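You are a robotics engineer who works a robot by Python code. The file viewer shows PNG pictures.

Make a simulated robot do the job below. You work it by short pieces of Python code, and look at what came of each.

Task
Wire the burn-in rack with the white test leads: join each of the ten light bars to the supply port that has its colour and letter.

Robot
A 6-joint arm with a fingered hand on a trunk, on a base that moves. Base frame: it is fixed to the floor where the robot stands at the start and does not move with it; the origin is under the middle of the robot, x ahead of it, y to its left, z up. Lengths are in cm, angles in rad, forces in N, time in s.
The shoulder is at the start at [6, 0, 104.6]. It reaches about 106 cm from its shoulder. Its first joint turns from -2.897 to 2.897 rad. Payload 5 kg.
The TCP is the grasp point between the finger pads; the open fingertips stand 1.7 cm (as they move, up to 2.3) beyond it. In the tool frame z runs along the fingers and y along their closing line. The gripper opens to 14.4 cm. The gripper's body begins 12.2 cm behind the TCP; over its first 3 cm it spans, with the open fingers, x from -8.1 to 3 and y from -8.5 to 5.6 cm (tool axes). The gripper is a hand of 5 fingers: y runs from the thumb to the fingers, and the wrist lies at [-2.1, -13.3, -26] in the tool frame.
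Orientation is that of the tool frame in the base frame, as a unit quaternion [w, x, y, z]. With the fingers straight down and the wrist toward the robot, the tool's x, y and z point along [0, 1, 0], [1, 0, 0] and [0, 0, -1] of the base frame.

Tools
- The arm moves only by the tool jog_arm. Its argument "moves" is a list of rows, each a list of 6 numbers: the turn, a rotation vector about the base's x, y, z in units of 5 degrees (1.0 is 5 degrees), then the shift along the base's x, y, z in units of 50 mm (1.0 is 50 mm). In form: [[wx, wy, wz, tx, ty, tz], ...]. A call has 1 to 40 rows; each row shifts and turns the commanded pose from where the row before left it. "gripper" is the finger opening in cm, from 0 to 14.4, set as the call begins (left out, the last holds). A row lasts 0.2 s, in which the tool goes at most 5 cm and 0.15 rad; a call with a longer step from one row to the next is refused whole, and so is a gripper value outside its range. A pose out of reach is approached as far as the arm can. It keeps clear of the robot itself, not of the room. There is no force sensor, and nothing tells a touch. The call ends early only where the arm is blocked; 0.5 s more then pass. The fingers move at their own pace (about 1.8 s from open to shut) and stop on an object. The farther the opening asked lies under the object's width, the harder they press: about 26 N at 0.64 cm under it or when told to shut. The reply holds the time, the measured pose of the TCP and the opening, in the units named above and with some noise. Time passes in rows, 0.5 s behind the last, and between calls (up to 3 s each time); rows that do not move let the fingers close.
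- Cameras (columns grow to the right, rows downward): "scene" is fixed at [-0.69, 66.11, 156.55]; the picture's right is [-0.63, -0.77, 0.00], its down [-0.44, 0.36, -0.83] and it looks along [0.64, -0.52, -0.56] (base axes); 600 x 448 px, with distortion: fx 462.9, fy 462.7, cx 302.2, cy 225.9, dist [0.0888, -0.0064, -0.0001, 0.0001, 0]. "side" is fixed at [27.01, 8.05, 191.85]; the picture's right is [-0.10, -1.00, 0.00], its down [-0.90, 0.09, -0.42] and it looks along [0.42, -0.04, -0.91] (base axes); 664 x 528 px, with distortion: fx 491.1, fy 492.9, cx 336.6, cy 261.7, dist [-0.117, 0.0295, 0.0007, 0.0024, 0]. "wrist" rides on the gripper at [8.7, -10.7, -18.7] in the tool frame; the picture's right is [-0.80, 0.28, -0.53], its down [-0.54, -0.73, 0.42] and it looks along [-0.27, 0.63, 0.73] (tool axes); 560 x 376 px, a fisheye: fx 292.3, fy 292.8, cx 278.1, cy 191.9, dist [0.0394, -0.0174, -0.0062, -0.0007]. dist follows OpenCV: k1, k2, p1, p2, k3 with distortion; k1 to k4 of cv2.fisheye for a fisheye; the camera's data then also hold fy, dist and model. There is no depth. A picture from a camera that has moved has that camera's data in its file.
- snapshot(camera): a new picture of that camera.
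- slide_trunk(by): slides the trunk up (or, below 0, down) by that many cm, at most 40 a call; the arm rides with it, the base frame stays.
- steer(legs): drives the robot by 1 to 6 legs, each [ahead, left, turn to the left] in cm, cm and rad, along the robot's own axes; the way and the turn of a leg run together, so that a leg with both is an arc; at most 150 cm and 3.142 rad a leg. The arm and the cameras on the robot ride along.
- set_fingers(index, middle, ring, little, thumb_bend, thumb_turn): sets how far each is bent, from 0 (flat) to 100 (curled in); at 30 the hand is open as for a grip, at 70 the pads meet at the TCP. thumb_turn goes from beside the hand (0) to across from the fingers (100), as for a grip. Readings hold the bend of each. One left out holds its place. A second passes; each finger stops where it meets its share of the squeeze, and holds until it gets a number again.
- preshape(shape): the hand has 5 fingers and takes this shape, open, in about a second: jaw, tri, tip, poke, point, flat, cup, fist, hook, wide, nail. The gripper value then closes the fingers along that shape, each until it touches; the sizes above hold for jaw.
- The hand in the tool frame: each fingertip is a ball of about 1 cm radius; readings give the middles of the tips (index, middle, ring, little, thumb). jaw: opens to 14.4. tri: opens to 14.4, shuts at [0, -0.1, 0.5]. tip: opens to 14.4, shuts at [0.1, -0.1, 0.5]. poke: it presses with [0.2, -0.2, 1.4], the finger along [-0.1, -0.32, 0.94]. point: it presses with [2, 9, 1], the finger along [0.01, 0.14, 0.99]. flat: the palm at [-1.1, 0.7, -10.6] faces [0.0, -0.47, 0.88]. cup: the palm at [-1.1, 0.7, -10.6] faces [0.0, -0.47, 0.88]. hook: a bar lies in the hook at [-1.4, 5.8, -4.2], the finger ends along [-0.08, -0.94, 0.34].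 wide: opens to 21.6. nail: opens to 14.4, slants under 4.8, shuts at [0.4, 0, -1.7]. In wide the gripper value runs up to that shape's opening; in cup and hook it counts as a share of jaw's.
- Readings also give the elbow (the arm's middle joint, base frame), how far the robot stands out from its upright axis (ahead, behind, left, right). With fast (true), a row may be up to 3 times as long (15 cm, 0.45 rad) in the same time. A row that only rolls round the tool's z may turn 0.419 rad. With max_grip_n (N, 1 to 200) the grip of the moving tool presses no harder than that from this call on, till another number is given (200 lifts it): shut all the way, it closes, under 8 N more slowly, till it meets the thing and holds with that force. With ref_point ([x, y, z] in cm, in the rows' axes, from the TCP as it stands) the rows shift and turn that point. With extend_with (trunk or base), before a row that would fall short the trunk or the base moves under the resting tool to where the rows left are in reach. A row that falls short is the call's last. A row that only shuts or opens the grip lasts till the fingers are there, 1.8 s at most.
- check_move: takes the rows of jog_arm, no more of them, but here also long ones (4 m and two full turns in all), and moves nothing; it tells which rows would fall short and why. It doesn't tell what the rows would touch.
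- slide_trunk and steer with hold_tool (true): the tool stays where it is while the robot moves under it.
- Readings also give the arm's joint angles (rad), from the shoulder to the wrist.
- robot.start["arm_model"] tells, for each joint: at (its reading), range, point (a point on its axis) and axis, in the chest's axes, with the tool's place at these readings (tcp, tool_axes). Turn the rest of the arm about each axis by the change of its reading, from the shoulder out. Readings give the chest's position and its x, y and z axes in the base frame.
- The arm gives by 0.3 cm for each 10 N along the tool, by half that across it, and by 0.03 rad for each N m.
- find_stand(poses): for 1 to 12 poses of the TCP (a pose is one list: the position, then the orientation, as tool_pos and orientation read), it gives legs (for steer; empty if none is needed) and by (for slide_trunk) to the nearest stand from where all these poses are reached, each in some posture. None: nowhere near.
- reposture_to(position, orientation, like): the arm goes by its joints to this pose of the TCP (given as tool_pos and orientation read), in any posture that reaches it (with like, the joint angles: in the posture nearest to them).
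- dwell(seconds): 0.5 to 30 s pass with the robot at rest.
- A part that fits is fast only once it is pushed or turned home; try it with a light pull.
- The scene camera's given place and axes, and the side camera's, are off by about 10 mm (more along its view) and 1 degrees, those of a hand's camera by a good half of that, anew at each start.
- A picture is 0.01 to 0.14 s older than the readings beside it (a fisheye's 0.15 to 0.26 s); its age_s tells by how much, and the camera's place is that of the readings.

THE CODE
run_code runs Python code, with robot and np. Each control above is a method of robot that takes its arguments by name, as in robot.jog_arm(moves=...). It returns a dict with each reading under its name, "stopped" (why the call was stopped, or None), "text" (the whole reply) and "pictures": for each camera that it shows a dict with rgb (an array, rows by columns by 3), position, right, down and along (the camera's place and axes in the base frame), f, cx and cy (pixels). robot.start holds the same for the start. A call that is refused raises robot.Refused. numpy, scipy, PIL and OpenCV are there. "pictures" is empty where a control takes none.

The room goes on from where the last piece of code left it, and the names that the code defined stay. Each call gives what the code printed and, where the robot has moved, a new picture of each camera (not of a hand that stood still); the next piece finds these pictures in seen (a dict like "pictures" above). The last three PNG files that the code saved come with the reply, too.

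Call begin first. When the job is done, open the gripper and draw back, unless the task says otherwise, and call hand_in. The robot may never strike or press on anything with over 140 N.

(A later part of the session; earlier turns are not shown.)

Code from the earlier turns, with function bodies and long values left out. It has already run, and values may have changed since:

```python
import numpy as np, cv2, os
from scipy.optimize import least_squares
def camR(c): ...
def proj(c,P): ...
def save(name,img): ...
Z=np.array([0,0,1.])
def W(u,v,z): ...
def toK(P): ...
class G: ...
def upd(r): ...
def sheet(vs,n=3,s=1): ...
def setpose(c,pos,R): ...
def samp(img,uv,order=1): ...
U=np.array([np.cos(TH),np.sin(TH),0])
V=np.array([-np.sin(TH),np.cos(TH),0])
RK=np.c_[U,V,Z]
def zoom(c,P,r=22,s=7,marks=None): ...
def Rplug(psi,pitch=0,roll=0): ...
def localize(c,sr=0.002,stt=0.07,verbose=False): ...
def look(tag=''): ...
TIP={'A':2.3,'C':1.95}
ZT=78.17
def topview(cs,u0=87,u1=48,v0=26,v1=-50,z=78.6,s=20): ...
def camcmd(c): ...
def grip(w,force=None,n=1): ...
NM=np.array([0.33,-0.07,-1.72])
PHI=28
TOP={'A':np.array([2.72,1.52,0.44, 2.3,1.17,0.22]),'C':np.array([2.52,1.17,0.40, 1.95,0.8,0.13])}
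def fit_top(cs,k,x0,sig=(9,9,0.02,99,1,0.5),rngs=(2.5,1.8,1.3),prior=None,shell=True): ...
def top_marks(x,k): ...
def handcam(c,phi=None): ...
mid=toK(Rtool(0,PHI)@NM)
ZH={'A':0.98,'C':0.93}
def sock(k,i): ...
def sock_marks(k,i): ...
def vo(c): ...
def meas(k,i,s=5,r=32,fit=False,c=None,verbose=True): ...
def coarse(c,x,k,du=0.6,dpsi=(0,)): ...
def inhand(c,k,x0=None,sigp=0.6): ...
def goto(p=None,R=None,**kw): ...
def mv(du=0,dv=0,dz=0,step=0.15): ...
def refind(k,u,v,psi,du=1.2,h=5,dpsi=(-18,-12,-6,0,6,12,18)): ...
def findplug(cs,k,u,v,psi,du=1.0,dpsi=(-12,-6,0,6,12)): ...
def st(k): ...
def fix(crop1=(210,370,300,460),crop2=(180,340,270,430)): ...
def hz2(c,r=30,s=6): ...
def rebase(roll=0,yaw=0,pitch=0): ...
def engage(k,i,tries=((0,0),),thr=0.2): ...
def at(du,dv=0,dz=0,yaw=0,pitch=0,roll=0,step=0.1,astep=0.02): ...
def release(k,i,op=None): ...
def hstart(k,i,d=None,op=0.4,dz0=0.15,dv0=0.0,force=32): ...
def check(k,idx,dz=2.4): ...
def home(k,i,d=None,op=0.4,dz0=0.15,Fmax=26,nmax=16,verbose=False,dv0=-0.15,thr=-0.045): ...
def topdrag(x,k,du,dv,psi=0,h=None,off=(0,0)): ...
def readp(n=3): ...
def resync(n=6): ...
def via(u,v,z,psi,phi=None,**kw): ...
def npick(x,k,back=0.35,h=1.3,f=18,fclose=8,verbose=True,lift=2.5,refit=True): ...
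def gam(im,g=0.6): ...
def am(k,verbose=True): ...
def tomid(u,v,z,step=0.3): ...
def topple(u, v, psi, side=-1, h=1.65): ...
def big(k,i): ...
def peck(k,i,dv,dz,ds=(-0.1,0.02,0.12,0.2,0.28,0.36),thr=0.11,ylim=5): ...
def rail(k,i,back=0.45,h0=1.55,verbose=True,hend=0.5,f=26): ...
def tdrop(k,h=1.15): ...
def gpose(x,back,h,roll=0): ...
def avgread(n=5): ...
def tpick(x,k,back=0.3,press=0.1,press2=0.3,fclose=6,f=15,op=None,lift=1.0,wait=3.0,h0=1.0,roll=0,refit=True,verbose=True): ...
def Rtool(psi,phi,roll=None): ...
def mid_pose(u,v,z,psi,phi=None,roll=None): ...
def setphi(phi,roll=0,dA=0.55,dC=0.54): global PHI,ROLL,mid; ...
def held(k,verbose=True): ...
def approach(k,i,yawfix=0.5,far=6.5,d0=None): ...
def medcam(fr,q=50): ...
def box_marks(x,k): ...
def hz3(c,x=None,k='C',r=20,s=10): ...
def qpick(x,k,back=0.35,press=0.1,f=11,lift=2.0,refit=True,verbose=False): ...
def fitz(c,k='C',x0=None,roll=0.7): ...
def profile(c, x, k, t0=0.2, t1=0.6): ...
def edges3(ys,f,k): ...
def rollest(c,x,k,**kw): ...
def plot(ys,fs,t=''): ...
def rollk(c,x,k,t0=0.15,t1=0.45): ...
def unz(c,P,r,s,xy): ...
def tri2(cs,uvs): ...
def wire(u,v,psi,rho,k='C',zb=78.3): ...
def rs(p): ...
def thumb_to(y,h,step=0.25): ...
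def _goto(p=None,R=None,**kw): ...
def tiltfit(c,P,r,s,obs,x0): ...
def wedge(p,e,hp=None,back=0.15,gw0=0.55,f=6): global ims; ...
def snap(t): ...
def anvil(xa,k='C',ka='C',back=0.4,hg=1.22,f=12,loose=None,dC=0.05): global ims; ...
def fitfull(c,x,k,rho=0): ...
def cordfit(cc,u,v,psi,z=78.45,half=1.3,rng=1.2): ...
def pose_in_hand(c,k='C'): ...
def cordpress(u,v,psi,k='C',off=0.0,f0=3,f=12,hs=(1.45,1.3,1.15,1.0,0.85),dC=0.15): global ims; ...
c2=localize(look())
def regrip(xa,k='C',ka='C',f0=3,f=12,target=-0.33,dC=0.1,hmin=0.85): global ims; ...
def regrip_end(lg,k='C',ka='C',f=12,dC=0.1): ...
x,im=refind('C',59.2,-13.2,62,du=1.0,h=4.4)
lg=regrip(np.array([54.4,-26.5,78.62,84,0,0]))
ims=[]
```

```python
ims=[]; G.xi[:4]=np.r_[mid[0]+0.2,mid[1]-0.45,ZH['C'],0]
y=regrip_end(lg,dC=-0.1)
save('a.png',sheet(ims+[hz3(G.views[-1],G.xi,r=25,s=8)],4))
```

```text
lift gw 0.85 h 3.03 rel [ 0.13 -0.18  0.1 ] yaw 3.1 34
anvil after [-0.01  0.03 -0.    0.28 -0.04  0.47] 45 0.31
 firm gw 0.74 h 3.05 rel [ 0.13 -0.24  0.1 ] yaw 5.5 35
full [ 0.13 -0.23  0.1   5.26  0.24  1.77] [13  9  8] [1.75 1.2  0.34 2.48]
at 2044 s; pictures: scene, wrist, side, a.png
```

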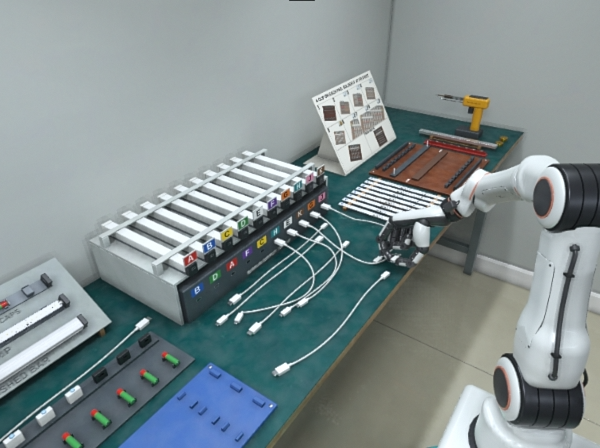

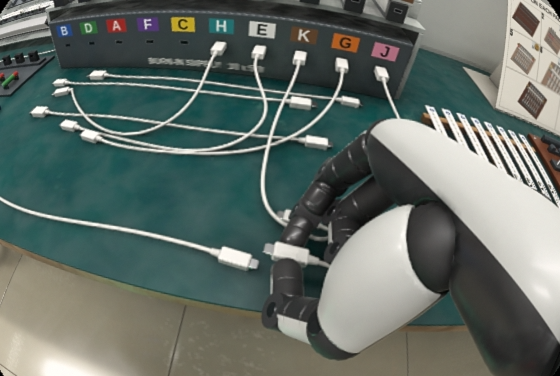

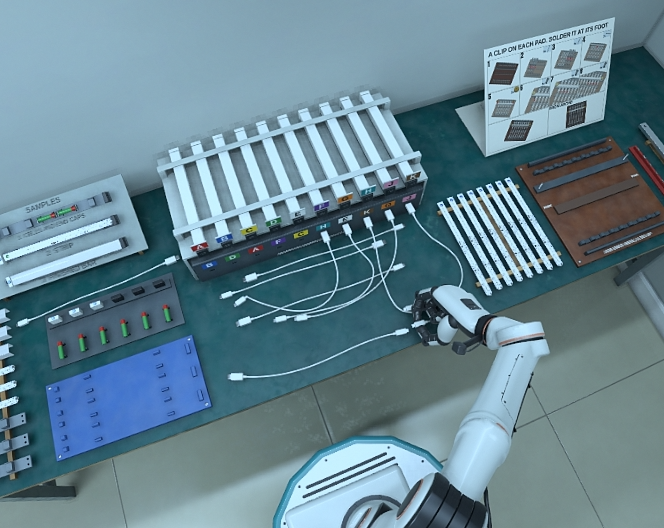

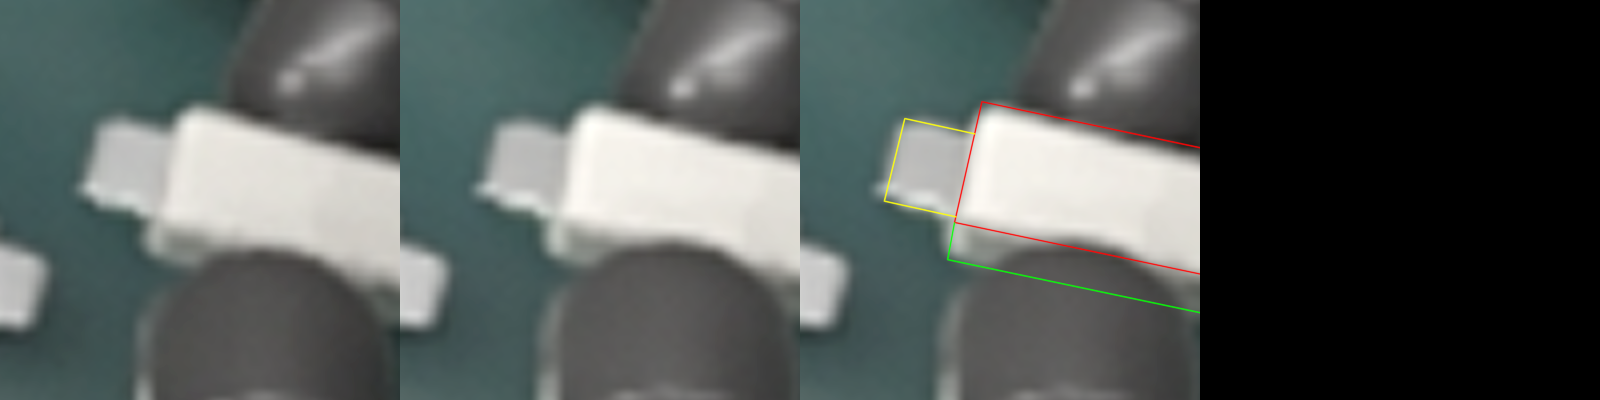

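```python
ZH['C']=mid[2]+0.17; G.xi[1]+=0.036; G.xi[2]=ZH['C']
for p in ((58,-31,85,75),(64,-34,89,45),(70,-39,92,15),(74,-40.7,92.2,-3)):
    via(*p,step=1.5,astep=0.08); c=held('C')
robot.dwell(seconds=0.5); c=look(); x,y,r,n,kk=pose_in_hand(c); print('full',(y-np.r_[mid,0,0,0]).round(2),kk,np.round(r,2)); im0=hz3(c,r=26,s=8)
im=approach('C',9,yawfix=0.8)
save('a.png',sheet([im0]+big('C',9),3))
```

```text
held gw 0.70 rel [ 0.12 -0.2 ] yaw 4.4 28
  held gw 0.69 rel [ 0.12 -0.2 ] yaw 5.2 28
  held gw 0.70 rel [ 0.12 -0.18] yaw 2.2 24
  held gw 0.70 rel [ 0.1  -0.19] yaw 1.8 27
full [ 0.1  -0.19  0.17  1.73  0.51  0.01] [7 4 8] [3.31 1.18 0.36 9.15]
inhand [ 0.09 -0.18  0.17  2.11 -0.01  0.21] 25 0.18 gw 0.7
vo 113 off [-0.18  0.03 -0.12] [-0.12 -0.01  0.09]
 cmd [-0.5 -0.   0. ] give [0.08 0.04 0.05] 113 | hand [-0.43 -0.12  2.43] 27 | tip [-0.6   0.08 -0.07]
at 2060 s; pictures: scene, wrist, side, a.png
```

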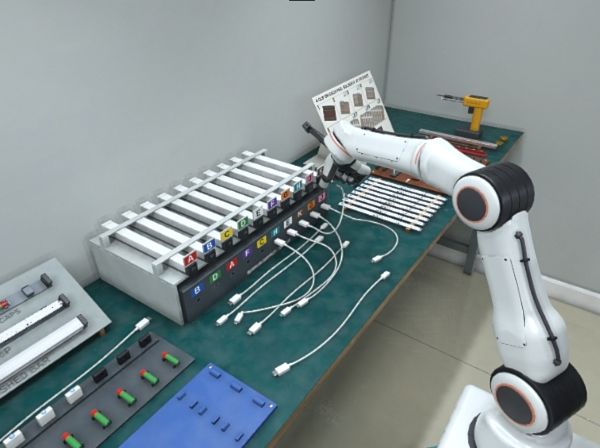

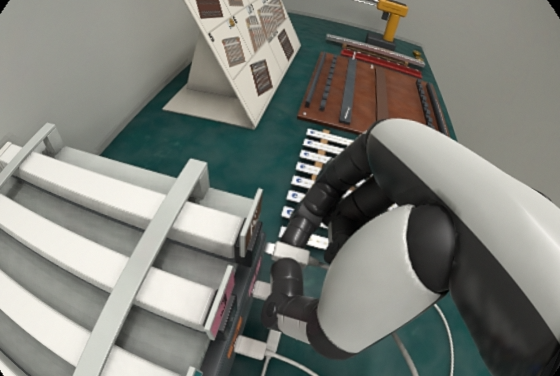

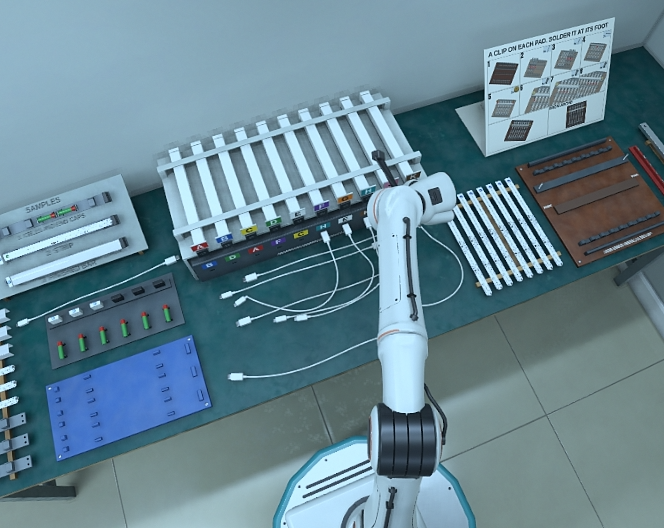

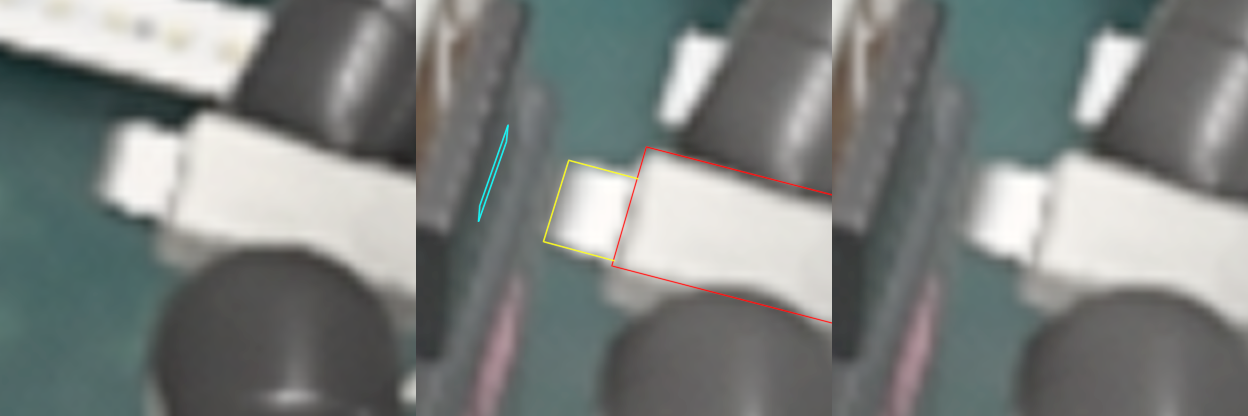

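```python
ims=[]; G.log=[]; G.verb=True
for dl in (0,0.14,0.28,-0.14,0.42):
    ok,im=peck('C',9,-0.52*dl,-dl); ims+=im
    if ok or ok is None: break
print(ok,dl)
if not ok: at(-0.45)
save('a.png',sheet(ims,5))
```

```text
peck -0.0 0 hand [-0.43 -0.    3.49] -0.10:(-0.14 0.08 -0.08 y0.1 g0.01) 0.02:(-0.04 -0.03 -0.05 y-2.0 g-0.03) 0.12:(-0.03 -0.05 0.01 y-1.5 g-0.05) 0.20:(-0.01 -0.06 -0.01 y-1.3 g-0.11)
peck -0.0728 -0.14 hand [-0.42 -0.03  0.68] -0.10:(-0.08 0.08 -0.09 y0.2 g0.05) 0.02:(-0.01 0.04 -0.14 y-0.0 g0.01) 0.12:(-0.02 -0.01 -0.15 y-1.0 g-0.05) 0.20:(0.00 -0.03 -0.20 y-1.2 g-0.09) 0.28:(-0.00 -0.04 -0.20 y-1.3 g-0.16)
peck -0.1456 -0.28 hand [-0.41 -0.09  0.69] -0.10:(-0.15 -0.21 -0.30 y0.2 g0.15) 0.02:(-0.03 -0.11 -0.25 y0.1 g0.15) 0.12:(-0.01 -0.14 -0.26 y-0.7 g0.12) 0.20:(0.00 -0.13 -0.27 y-1.0 g0.07) 0.28:(0.00 -0.14 -0.26 y-0.9 g-0.01)
peck 0.0728 0.14 hand [-0.41 -0.09  0.81] -0.10:(-0.20 0.12 0.19 y2.3 g0.06) 0.02:(-0.12 0.19 0.09 y2.2 g0.03) 0.12:(-0.02 0.12 0.06 y2.2 g0.05) 0.20:(-0.03 0.10 0.05 y2.7 g-0.05)
peck -0.2184 -0.42 hand [-0.4  -0.11  3.06] -0.10:(-0.12 -0.20 -0.45 y0.4 g0.08) 0.02:(-0.00 -0.22 -0.48 y-0.2 g0.12) 0.12:(0.07 -0.21 -0.50 y-1.0 g0.06) 0.20:(0.08 -0.21 -0.50 y-0.8 g-0.01) 0.28:(0.10 -0.22 -0.48 y-0.7 g-0.03) 0.36:(0.13 -0.20 -0.44 y0.3 g-0.04)
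False 0.42
at 2094 s; pictures: scene, wrist, side, a.png
```

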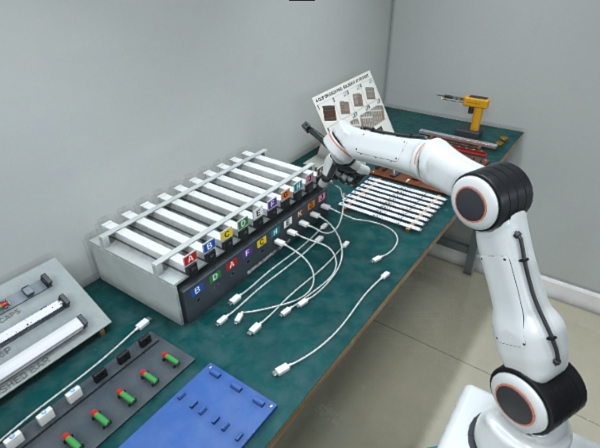

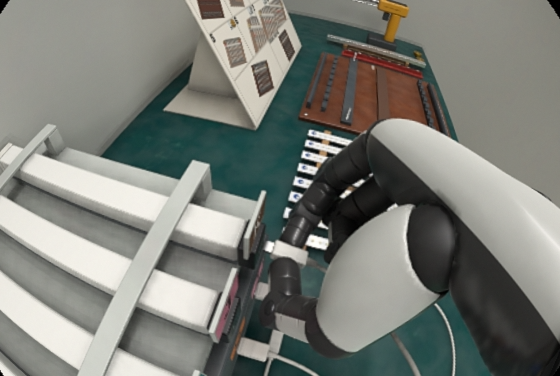

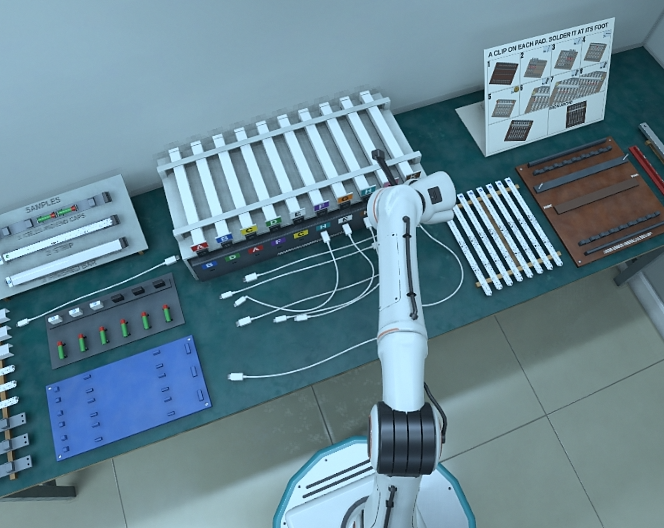

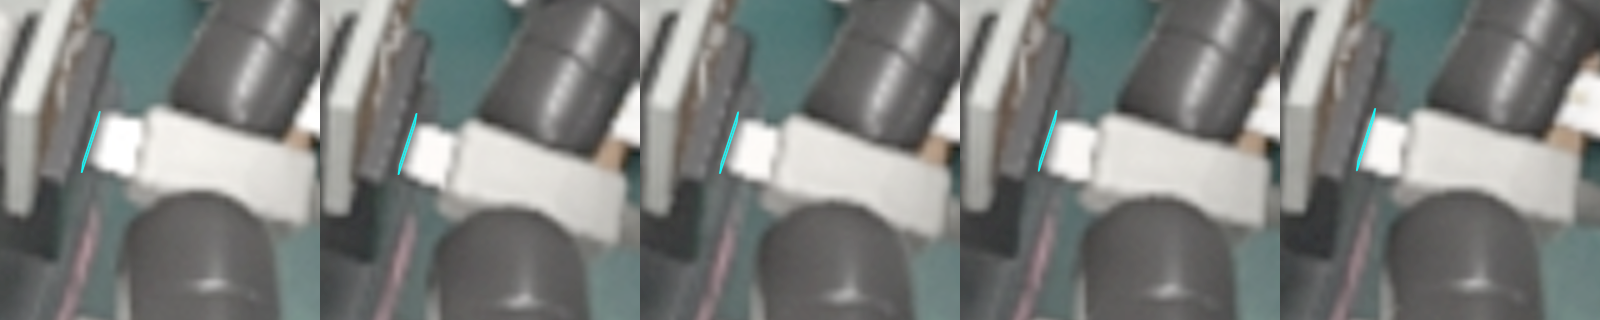

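```python
ims=[]
for dl in (0.52,0.62):
    ok,im=peck('C',9,-0.52*dl+0.02,-dl); ims+=im
    if ok or ok is None: break
print(ok,dl)
save('a.png',sheet(ims+big('C',9),4))
```

```text
peck -0.2504 -0.52 hand [-0.36 -0.01 -5.34] -0.10:(-0.20 -0.30 -0.53 y-0.7 g0.11) 0.02:(-0.13 -0.19 -0.47 y2.3 g0.09) 0.12:(0.00 -0.09 -0.61 y4.8 g0.14) 0.20:(0.00 -0.01 -0.55 y6.4 g0.10)
peck -0.3024 -0.62 hand [-0.43 -0.05  2.59] -0.10:(-0.09 -0.31 -0.69 y0.6 g0.28) 0.02:(-0.01 -0.43 -0.56 y0.3 g0.26) 0.12:(-0.01 -0.42 -0.57 y0.1 g0.21) 0.20:(-0.00 -0.44 -0.57 y0.1 g0.17)
False 0.62
Traceback (most recent call last):
  File "code233", line 6, in <module>
    save('a.png',sheet(ims+big('C',9),4))
                 ~~~~~^^^^^^^^^^^^^^^^^^
  File "code7", line 9, in sheet
    im=np.vstack([np.hstack(ims[i:i+n]) for i in range(0,len(ims),n)])
                  ~~~~~~~~~^^^^^^^^^^^^
ValueError: all the input array dimensions except for the concatenation axis must match exactly, but along dimension 0, the array at index 0 has size 320 and the array at index 2 has size 416
at 2107 s; pictures: scene, wrist, side
```

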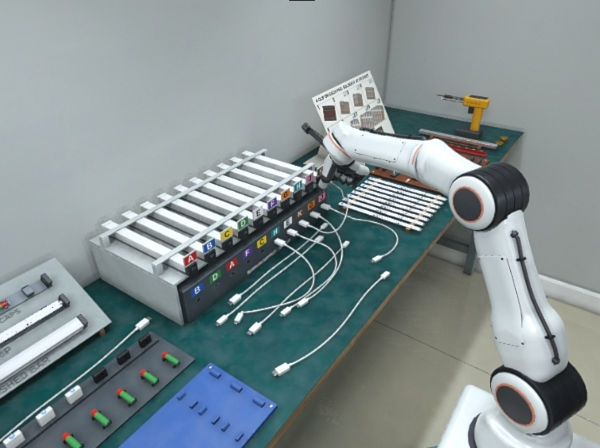

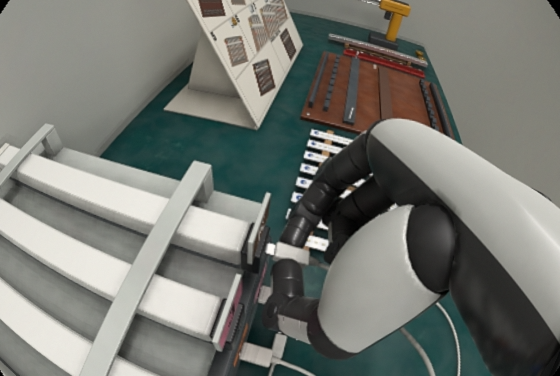

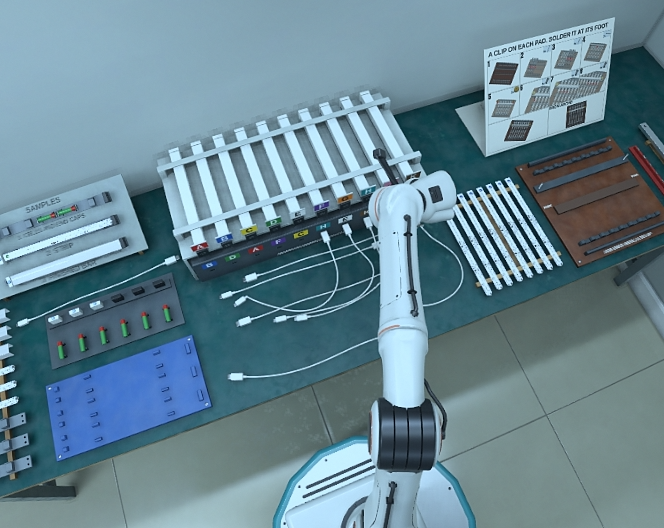

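```python
at(-0.5,-0.22,-0.42); robot.dwell(seconds=0.5)
_sheet=sheet
def sheet(ims,n):
    H=max(i.shape[0] for i in ims); Wd=max(i.shape[1] for i in ims); o=[]
    for i in ims: z=np.zeros((H,Wd,3),np.uint8); z[:i.shape[0],:i.shape[1]]=i; o.append(z)
    return _sheet(o,n)
meas('C',9); c=G.m['c']
n=len(G.views); ims=[]
for j in (n-1,n-2,n-9,n-13,n-16,n-21):
    cv_=vo(G.views[j]); im=gam(zoom(cv_,W(*sock('C',9))-1.2*U,28,9,sock_marks('C',9)),0.8).copy(); cv2.putText(im,'%d %s'%(j,toK(cv_['cp']-G.p0).round(2)),(5,20),0,0.6,(0,255,255),2); ims.append(im)
    print(j,toK(cv_['cp']-G.p0).round(2),'dev',cv_['dev'][:3].round(2),np.degrees(cv_['dev'][3:]).round(2),'rd',toK(cv_['tp']-cv_['cp']).round(2),cv_['n'],round(cv_['mad'],2))
save('a.png',sheet(ims,3))
```

```text
cmd [-0.5  -0.22 -0.42] give [ 0.17 -0.05  0.05] 111 | hand [-0.36 -0.15 -1.36] 27 | tip [-0.56 -0.46 -0.38]
1151 [-0.5  -0.22 -0.42] dev [ 0.17 -0.05  0.05] [-0.02 -0.02 -0.02] rd [ 0.17 -0.11 -0.05] 111 0.17
1150 [ 0.2  -0.3  -0.62] dev [ 0.17 -0.13  0.06] [ 0.   -0.11 -0.02] rd [ 0.05 -0.19 -0.03] 112 0.12
1143 [ 0.23  0.04 -0.57] dev [ 0.1  -0.03  0.04] [ 0.02  0.03 -0.  ] rd [ 0.08  0.06 -0.11] 110 0.15
1139 [-0.22  0.02 -0.56] dev [ 0.23 -0.12  0.07] [ 0.01 -0.   -0.  ] rd [ 0.17 -0.02 -0.01] 112 0.1
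1136 [ 0.53 -0.19 -0.55] dev [-0.04 -0.02  0.11] [ 0.05 -0.1  -0.04] rd [-0.13 -0.15  0.13] 110 0.13
1131 [ 0.07 -0.19 -0.55] dev [ 0.08 -0.03  0.11] [-0.01  0.   -0.  ] rd [ 0.06  0.05 -0.04] 111 0.13
at 2110 s; pictures: scene, wrist, side, a.png
```

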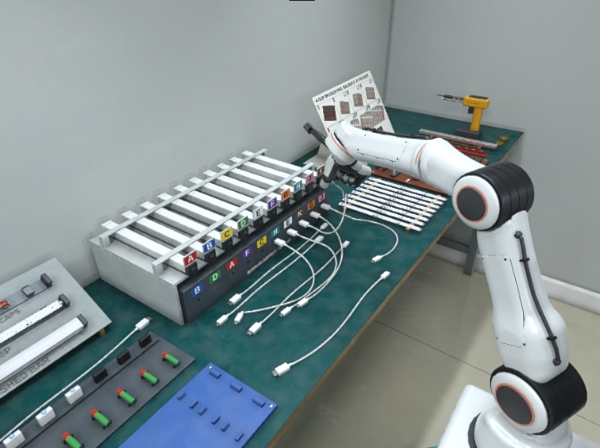

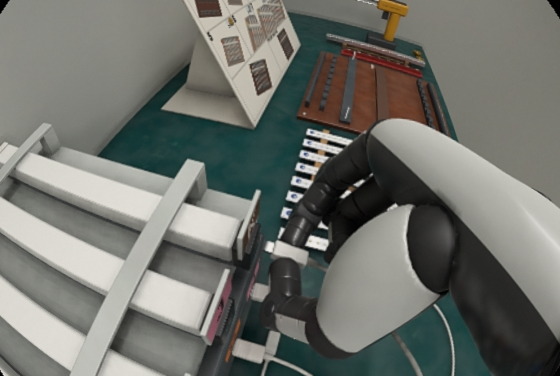

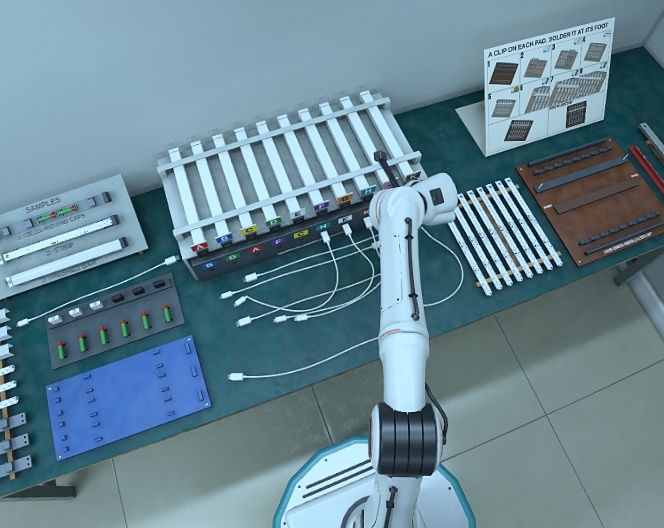

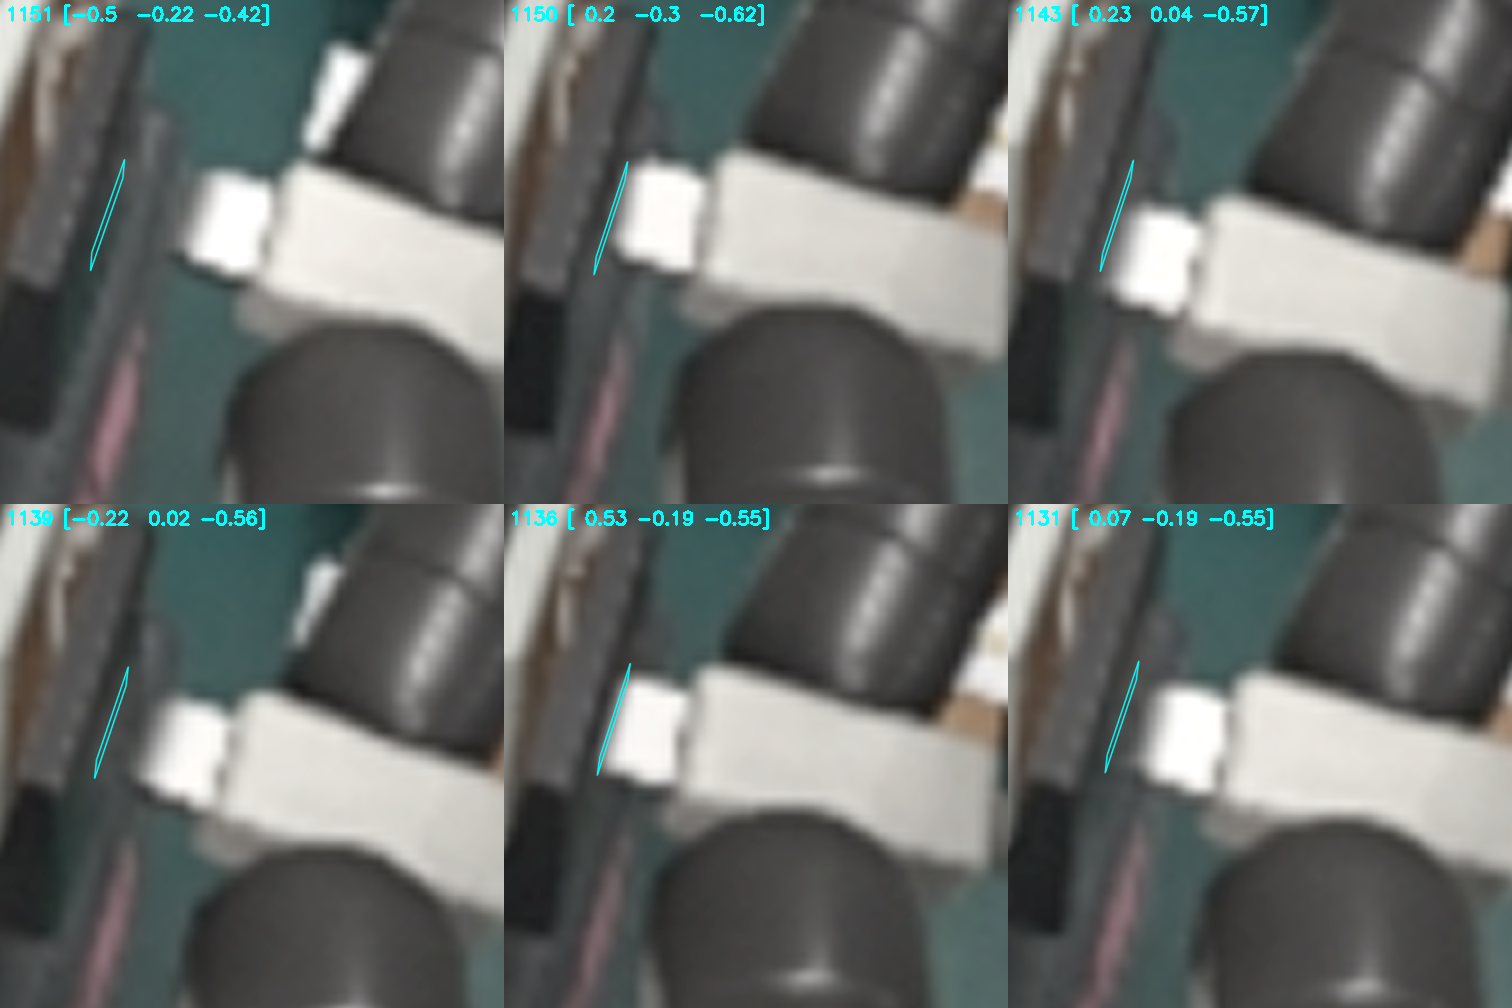

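```python
def watch(n=6,k='C'):
    o=[]
    for j in range(n):
        upd(robot.jog_arm(moves=[[0]*6])); c=look(); x,nn,mad,_,_=inhand(c,k,G.xi)
        if nn>10: G.xi=x
        t=c['tips']; o.append('%.2f|%.2f %.2f %.1f|%.2f %.2f'%(c['gw'],x[0]-mid[0],x[1]-mid[1],x[3],t[0,0],t[4,0]))
    print('   '.join(o))
at(-0.8,-0.22,-0.42)
print('12N'); watch()
grip(0,7,2); print('7N'); watch()
save('a.png',hz3(G.views[-1],G.xi,r=26,s=10))
```

```text
12N
0.63|0.15 -0.18 -1.1|0.47 0.52   0.63|0.15 -0.18 -1.2|0.47 0.52   0.63|0.15 -0.18 -1.2|0.47 0.52   0.63|0.15 -0.18 -1.1|0.47 0.52   0.63|0.15 -0.18 -1.2|0.47 0.52   0.63|0.15 -0.18 -1.1|0.47 0.52
7N
0.76|0.14 -0.20 0.1|0.50 0.43   0.71|0.11 -0.20 -1.1|0.41 0.43   0.71|0.11 -0.20 -1.2|0.41 0.43   0.71|0.11 -0.20 -1.1|0.41 0.43   0.71|0.11 -0.20 -1.1|0.41 0.43   0.71|0.11 -0.20 -1.2|0.41 0.43
at 2116 s; pictures: scene, wrist, side, a.png
```

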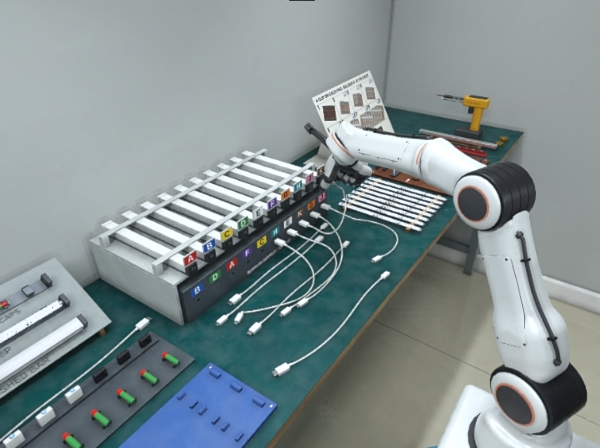

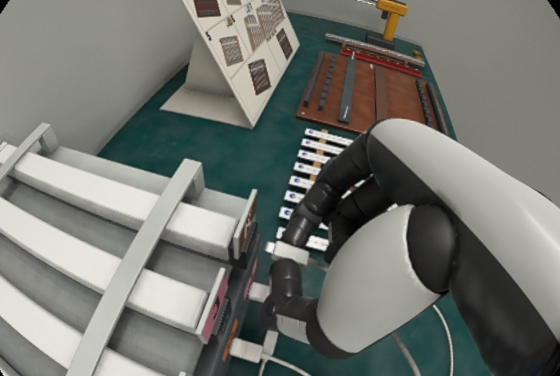

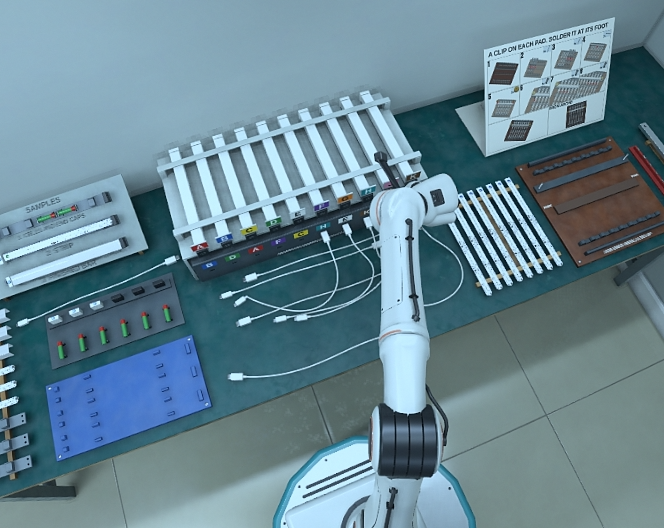

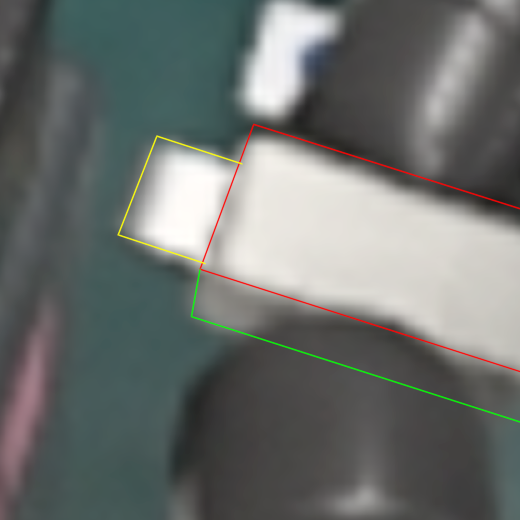

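```python
def peck(k,i,dv,dz,ds=(-0.1,0.02,0.12,0.2,0.28,0.36),thr=0.11,ylim=5):
    cur=toK(G.cp-G.p0)
    if cur[0]>-0.3: mv(-0.4-cur[0],0,0,0.12)          # straight out first
    at(-0.42,dv,dz); ims=[]
    for du in (-0.34,-0.3,-0.27,-0.25):
        at(du,dv,dz); meas(k,i,verbose=False); e=G.m['off'][1:]-np.array([dv,dz])
        if G.m['n']<10: print('lost'); return None,ims
        G.p0=G.p0-RK@np.r_[0.6*(G.m['depth']-du),0.6*e]
        if np.abs(e).max()<0.035: break
    x0=G.m['x'].copy(); log=[]; dd=[]
    for d in ds:
        at(d,dv,dz); im=meas(k,i,verbose=False); dx=G.m['x']-x0; o=G.m['off']; dd.append(o[0])
        log.append('%.2f:(%.2f %.2f %.2f y%.1f g%.2f)'%(d,o[0],o[1],o[2],dx[3],G.m['give'][0]))
        ok=len(dd)>1 and (min(dd[-2:])>thr or dd[-1]>thr+0.07)
        if ok or abs(dx[3])>ylim or d-o[0]>0.2 or G.m['n']<10: break
        if o[0]<-0.06:                                   # still free: keep correcting the aim
            e=o[1:]-np.array([dv,dz]); G.p0=G.p0-RK@np.r_[0,0.5*e]
    print('peck',round(dv,2),round(dz,2),'hand',x0[[0,1,3]].round(2),' '.join(log))
    if ok: G.p0=G.p0+dv*V+dz*Z; G.x0=x0
    return ok,[gam(im)]
grip(0,12,2)
ZH['C']+=0.45; G.xi[1]+=0.234; G.xi[2]=ZH['C']; G.p0=G.p0-0.22*V-0.45*Z
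ok,ims=peck('C',9,0.02,-0.01,thr=0.06)
print(ok); save('a.png',sheet(big('C',9),2))
```

```text
peck 0.02 -0.01 hand [-0.39  0.12  1.01] -0.10:(-0.26 0.06 0.07 y-0.0 g0.19) 0.02:(-0.04 0.07 -0.04 y0.7 g0.30) 0.12:(-0.03 -0.01 0.03 y-0.1 g0.24) 0.20:(0.05 -0.03 -0.00 y-0.1 g0.19) 0.28:(0.07 -0.02 -0.00 y-0.5 g0.15)
False
at 2123 s; pictures: scene, wrist, side, a.png
```

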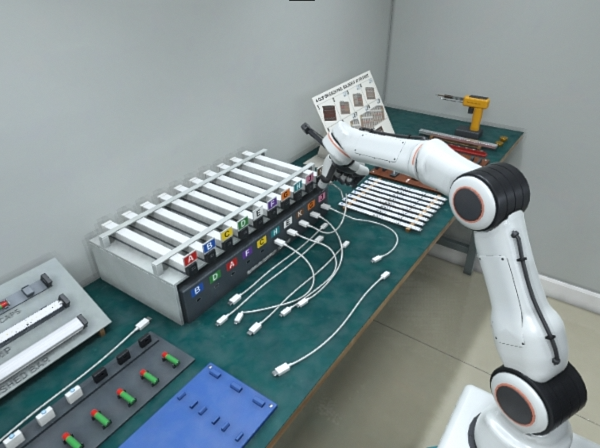

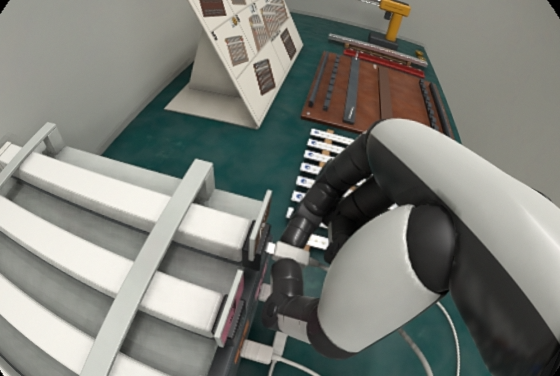

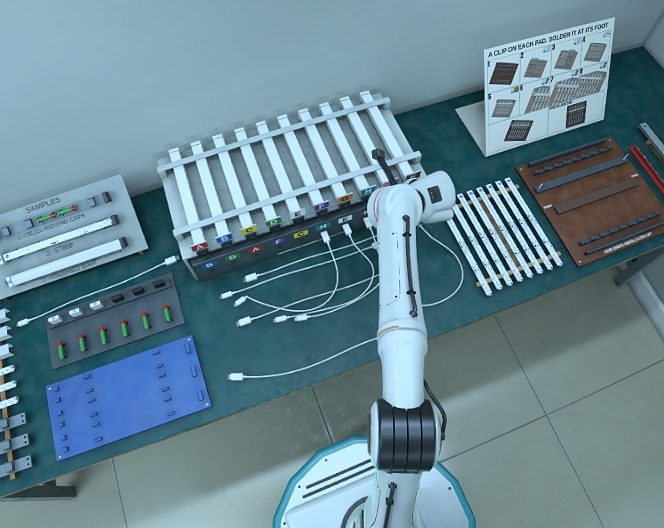

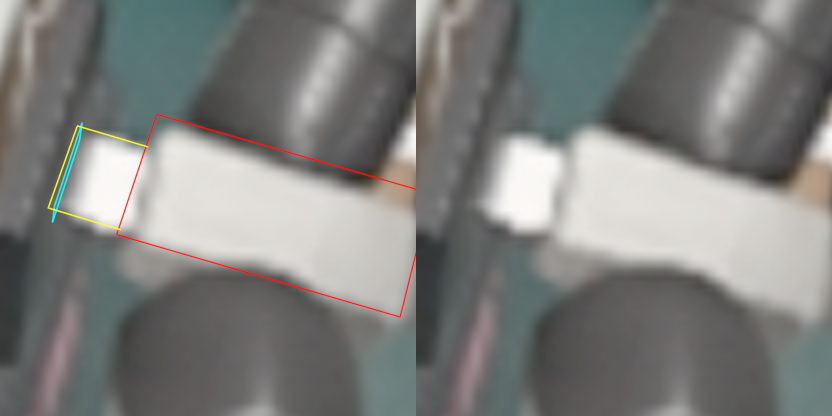

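```python
mv(-0.8,0,0,0.12); robot.dwell(seconds=0.5)
HT={'C':(0.62,0.31),'A':(0.78,0.38)}
def sedges(hc,x,k,pts,nrm,tan,rng,pol=1,outer=False):
    R=Rplug(x[3],0,0); Pw=W(*x[:3])+pts@R.T; uv=proj(hc,Pw); t=proj(hc,Pw+0.05*R@tan)-uv; t/=np.linalg.norm(t,axis=1,keepdims=True); nn=np.c_[t[:,1],-t[:,0]]
    nn*=np.sign(((proj(hc,Pw+0.05*R@nrm)-uv)*nn).sum(1))[:,None]; ss=np.arange(-rng-2,rng+2.01,0.25)
    f=(sum(samp(hc['rgb'],uv[:,None]+ss[None,:,None]*nn[:,None]+a*t[:,None]) for a in (-0.6,0,0.6))/3)[:,:,0]; g=pol*(f[:,:-4]-f[:,4:]); gs=ss[2:-2]; out=[]
    for a in range(len(pts)):
        sc=np.where(np.abs(gs)<=rng,g[a]*np.exp(-0.5*(gs/(1.3*rng))**2),-1); i=np.argmax(sc)
        if g[a,i]<12 or abs(gs[i])>=rng: continue
        lo,hi=max(i-4,0),min(i+5,len(gs)); w=np.maximum(g[a,lo:hi]-0.5*g[a,i],0); s0=(w*gs[lo:hi]).sum()/w.sum()
        out.append((*pts[a],*(uv[a]+s0*nn[a]),*nn[a],g[a,i]))
    return np.array(out).reshape(-1,8)
def silfit(c,k,x0,show=False):
    hc=handcam(c); w,h=HT[k]; L=TOP[k][0]/2-0.02; x=np.array(x0,float); x[4:]=0; x[2]=ZH[k]; ex,ey=np.eye(3)[:2]; ww=0.0; ll=0.0
    for rng in (2.2,1.5):
        far=sedges(hc,x,k,np.array([(t,-w,h) for t in np.linspace(-L+0.3,L-0.15,16)]),-ey,ex,rng)
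        bot=sedges(hc,x,k,np.array([(t,w+ww,-h) for t in np.linspace(L-0.42,L-0.15,4)]),ey,ex,rng)
        fro=sedges(hc,x,k,np.array([(L,y,h) for y in np.linspace(-w+0.1,w-0.1,9)]),ex,ey,rng)
        def res(p,E,dy=0):
            R=Rplug(p[2],0,0); Pw=W(p[0],p[1],x[2])+(E[:,:3]*[1,1,1]+[0,dy,0])@R.T; return ((proj(hc,Pw)-E[:,3:5])*E[:,5:7]).sum(1)
        if len(far)<5 or len(fro)<3: return x0,0,9,None
        wb=ww
        f=lambda p:np.r_[res(p,far),res(p,bot,p[3]-wb) if len(bot) else [],res(p,fro),p[3]*1.0]
        s=least_squares(f,[x[0],x[1],x[3],ww],loss='cauchy',f_scale=0.3,x_scale=[1,1,30,1]); x[0],x[1],x[3],ww=s.x
    G.sil=(far,bot,fro); y=x.copy(); y[:2]+=0.5*ww*np.array([-np.sin(np.radians(x[3])),np.cos(np.radians(x[3]))])
    return y,(len(far),len(bot),len(fro)),round(1.48*np.median(np.abs(s.fun)),2),round(ww,2)
def silshow(c,x,k='C',r=26,s=10):
    hc=handcam(c); R=Rplug(x[3],0,0); p=W(*x[:3]); mk=[(np.array([p-1.3*R[:,0],p+TIP[k]*R[:,0]]),(255,0,0)),(np.array([p+TIP[k]*R[:,0]+a*R[:,1] for a in (-.42,.42)]),(255,0,0))]
    P0=hc['TR']@NM+0.6*U; im=gam(zoom(hc,P0,r,s,mk),0.8).copy(); o=np.round(proj(hc,P0)[0])-r
    for E in G.sil:
        for e in E: cv2.circle(im,tuple(np.round((e[3:5]-o+0.5)*s-0.5).astype(int)),2,(0,255,0),-1)
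    return im
ims=[]; c=look()
for cc_ in (c,G.views[1136],G.views[1150],G.views[1131],G.views[-2],G.views[1103]):
    x0=inhand(cc_,'C',G.xi)[0]; y,n,mad,ww=silfit(cc_,'C',x0); print(cc_['id'],(x0-np.r_[mid,0,0,0]).round(2)[[0,1,3]],(y-np.r_[mid,0,0,0]).round(2)[[0,1,3]],n,mad,ww)
    cv_=vo(cc_); R0=Rtool(0,PHI); pt=R0.T@(W(*y[:3])+TIP['C']*Rplug(y[3])[:,0]); print('    tip',(toK(cv_['Tp']+cv_['TR']@pt)-sock('C',9)).round(2),'pitch',fitfull(handcam(cc_),x0,'C',3)[0][3:5].round(1))
    ims.append(silshow(cc_,y))
save('a.png',sheet(ims,3))
```

```text
1173 [0.13 0.03 0.46] [ 0.09  0.18 -2.46] (16, 4, 5) 0.17 -0.02
    tip [-0.64  0.03 -0.03] pitch [-4.3 -8.9]
1136 [-0.    0.06  3.67] [-0.1   0.18  0.07] (16, 2, 8) 0.26 -0.04
    tip [0.01 0.05 0.01] pitch [-1.  -7.1]
1150 [0.1  0.07 3.09] [ 0.02  0.19 -0.85] (16, 4, 4) 0.16 -0.02
    tip [ 0.01 -0.2  -0.11] pitch [6.5 8.1]
1131 [0.15 0.06 3.38] [0.1  0.18 0.75] (16, 4, 4) 0.14 -0.03
    tip [-0.12  0.06 -0.  ] pitch [ -2.8 -10.5]
1172 [0.08 0.04 0.44] [-0.07  0.19 -2.7 ] (16, 4, 7) 0.17 -0.01
    tip [-0.12  0.03 -0.  ] pitch [ -6.2 -10.7]
1103 [0.07 0.16 2.34] [-0.1   0.24  0.15] (16, 3, 9) 0.14 -0.03
    tip [-0.16  0.21  0.46] pitch [-3.1 -9.3]
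at 2125 s; pictures: scene, wrist, side, a.png
```

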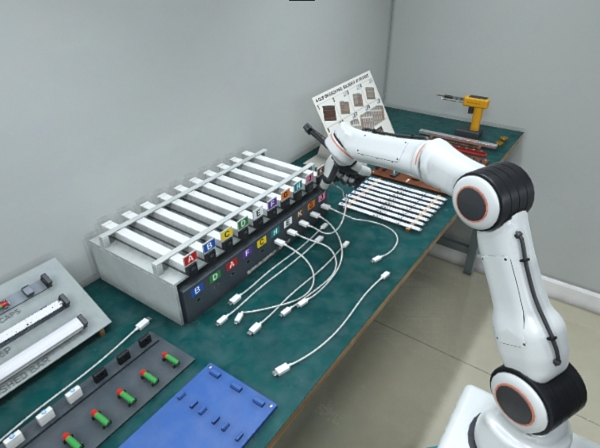

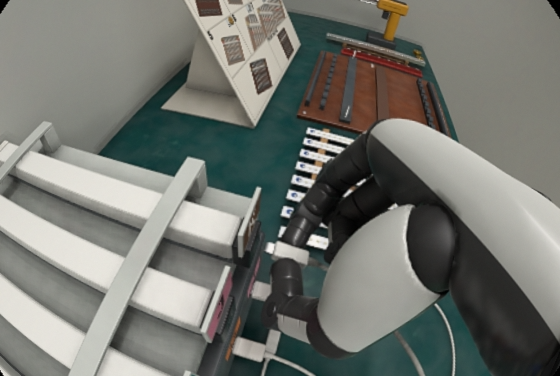

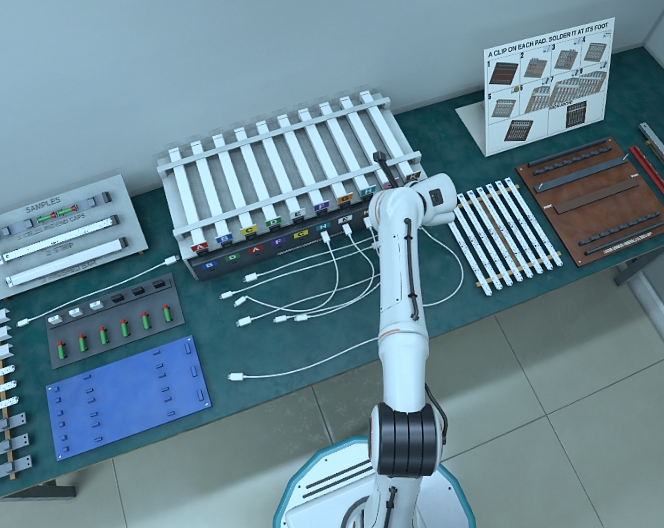

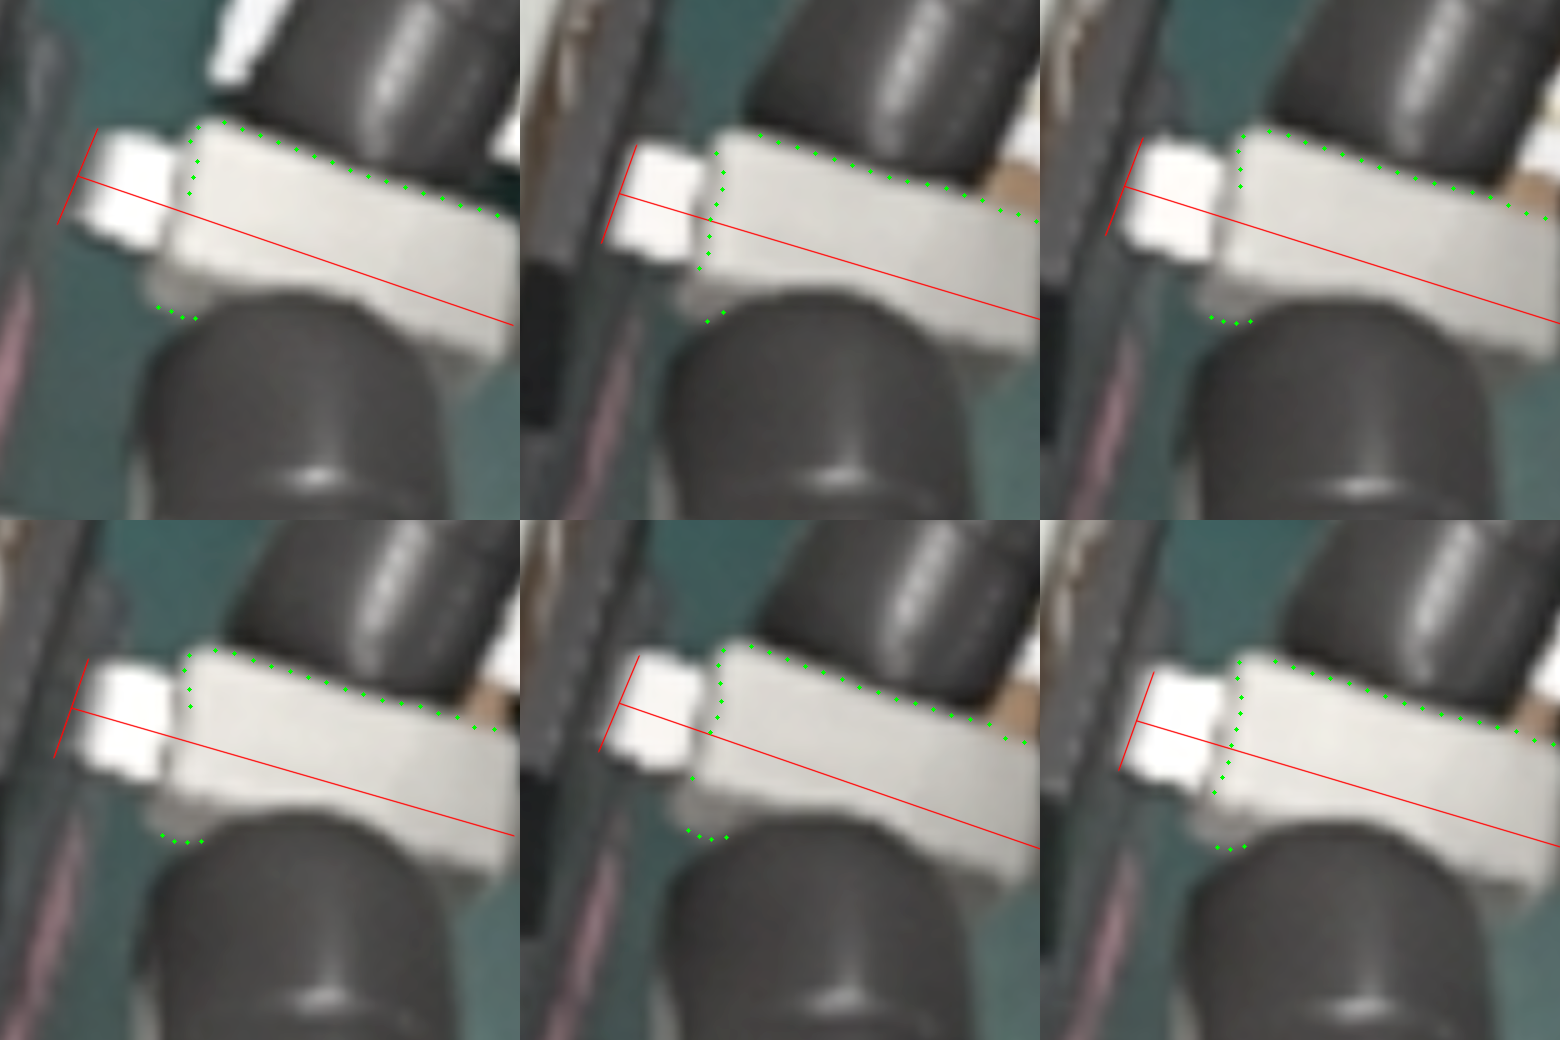

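```python
i0=G.fr[0]['id']; ims=[]
for j in list(range(i0-9,i0+1))+[1103,1173]:
    c=G.views[j]; im=hz3(c,r=20,s=10).copy(); m=toK(c['cp']+c['cR']@NM); cv2.putText(im,'%d %.0f %.0f %.0f'%(j,*m),(5,20),0,0.7,(0,255,255),2); ims.append(im)
save('a.png',sheet(ims,4)); save('b.png',fix((170,300,350,480),(150,280,280,410)))
```

```text
at 2125 s; pictures: a.png, b.png
```

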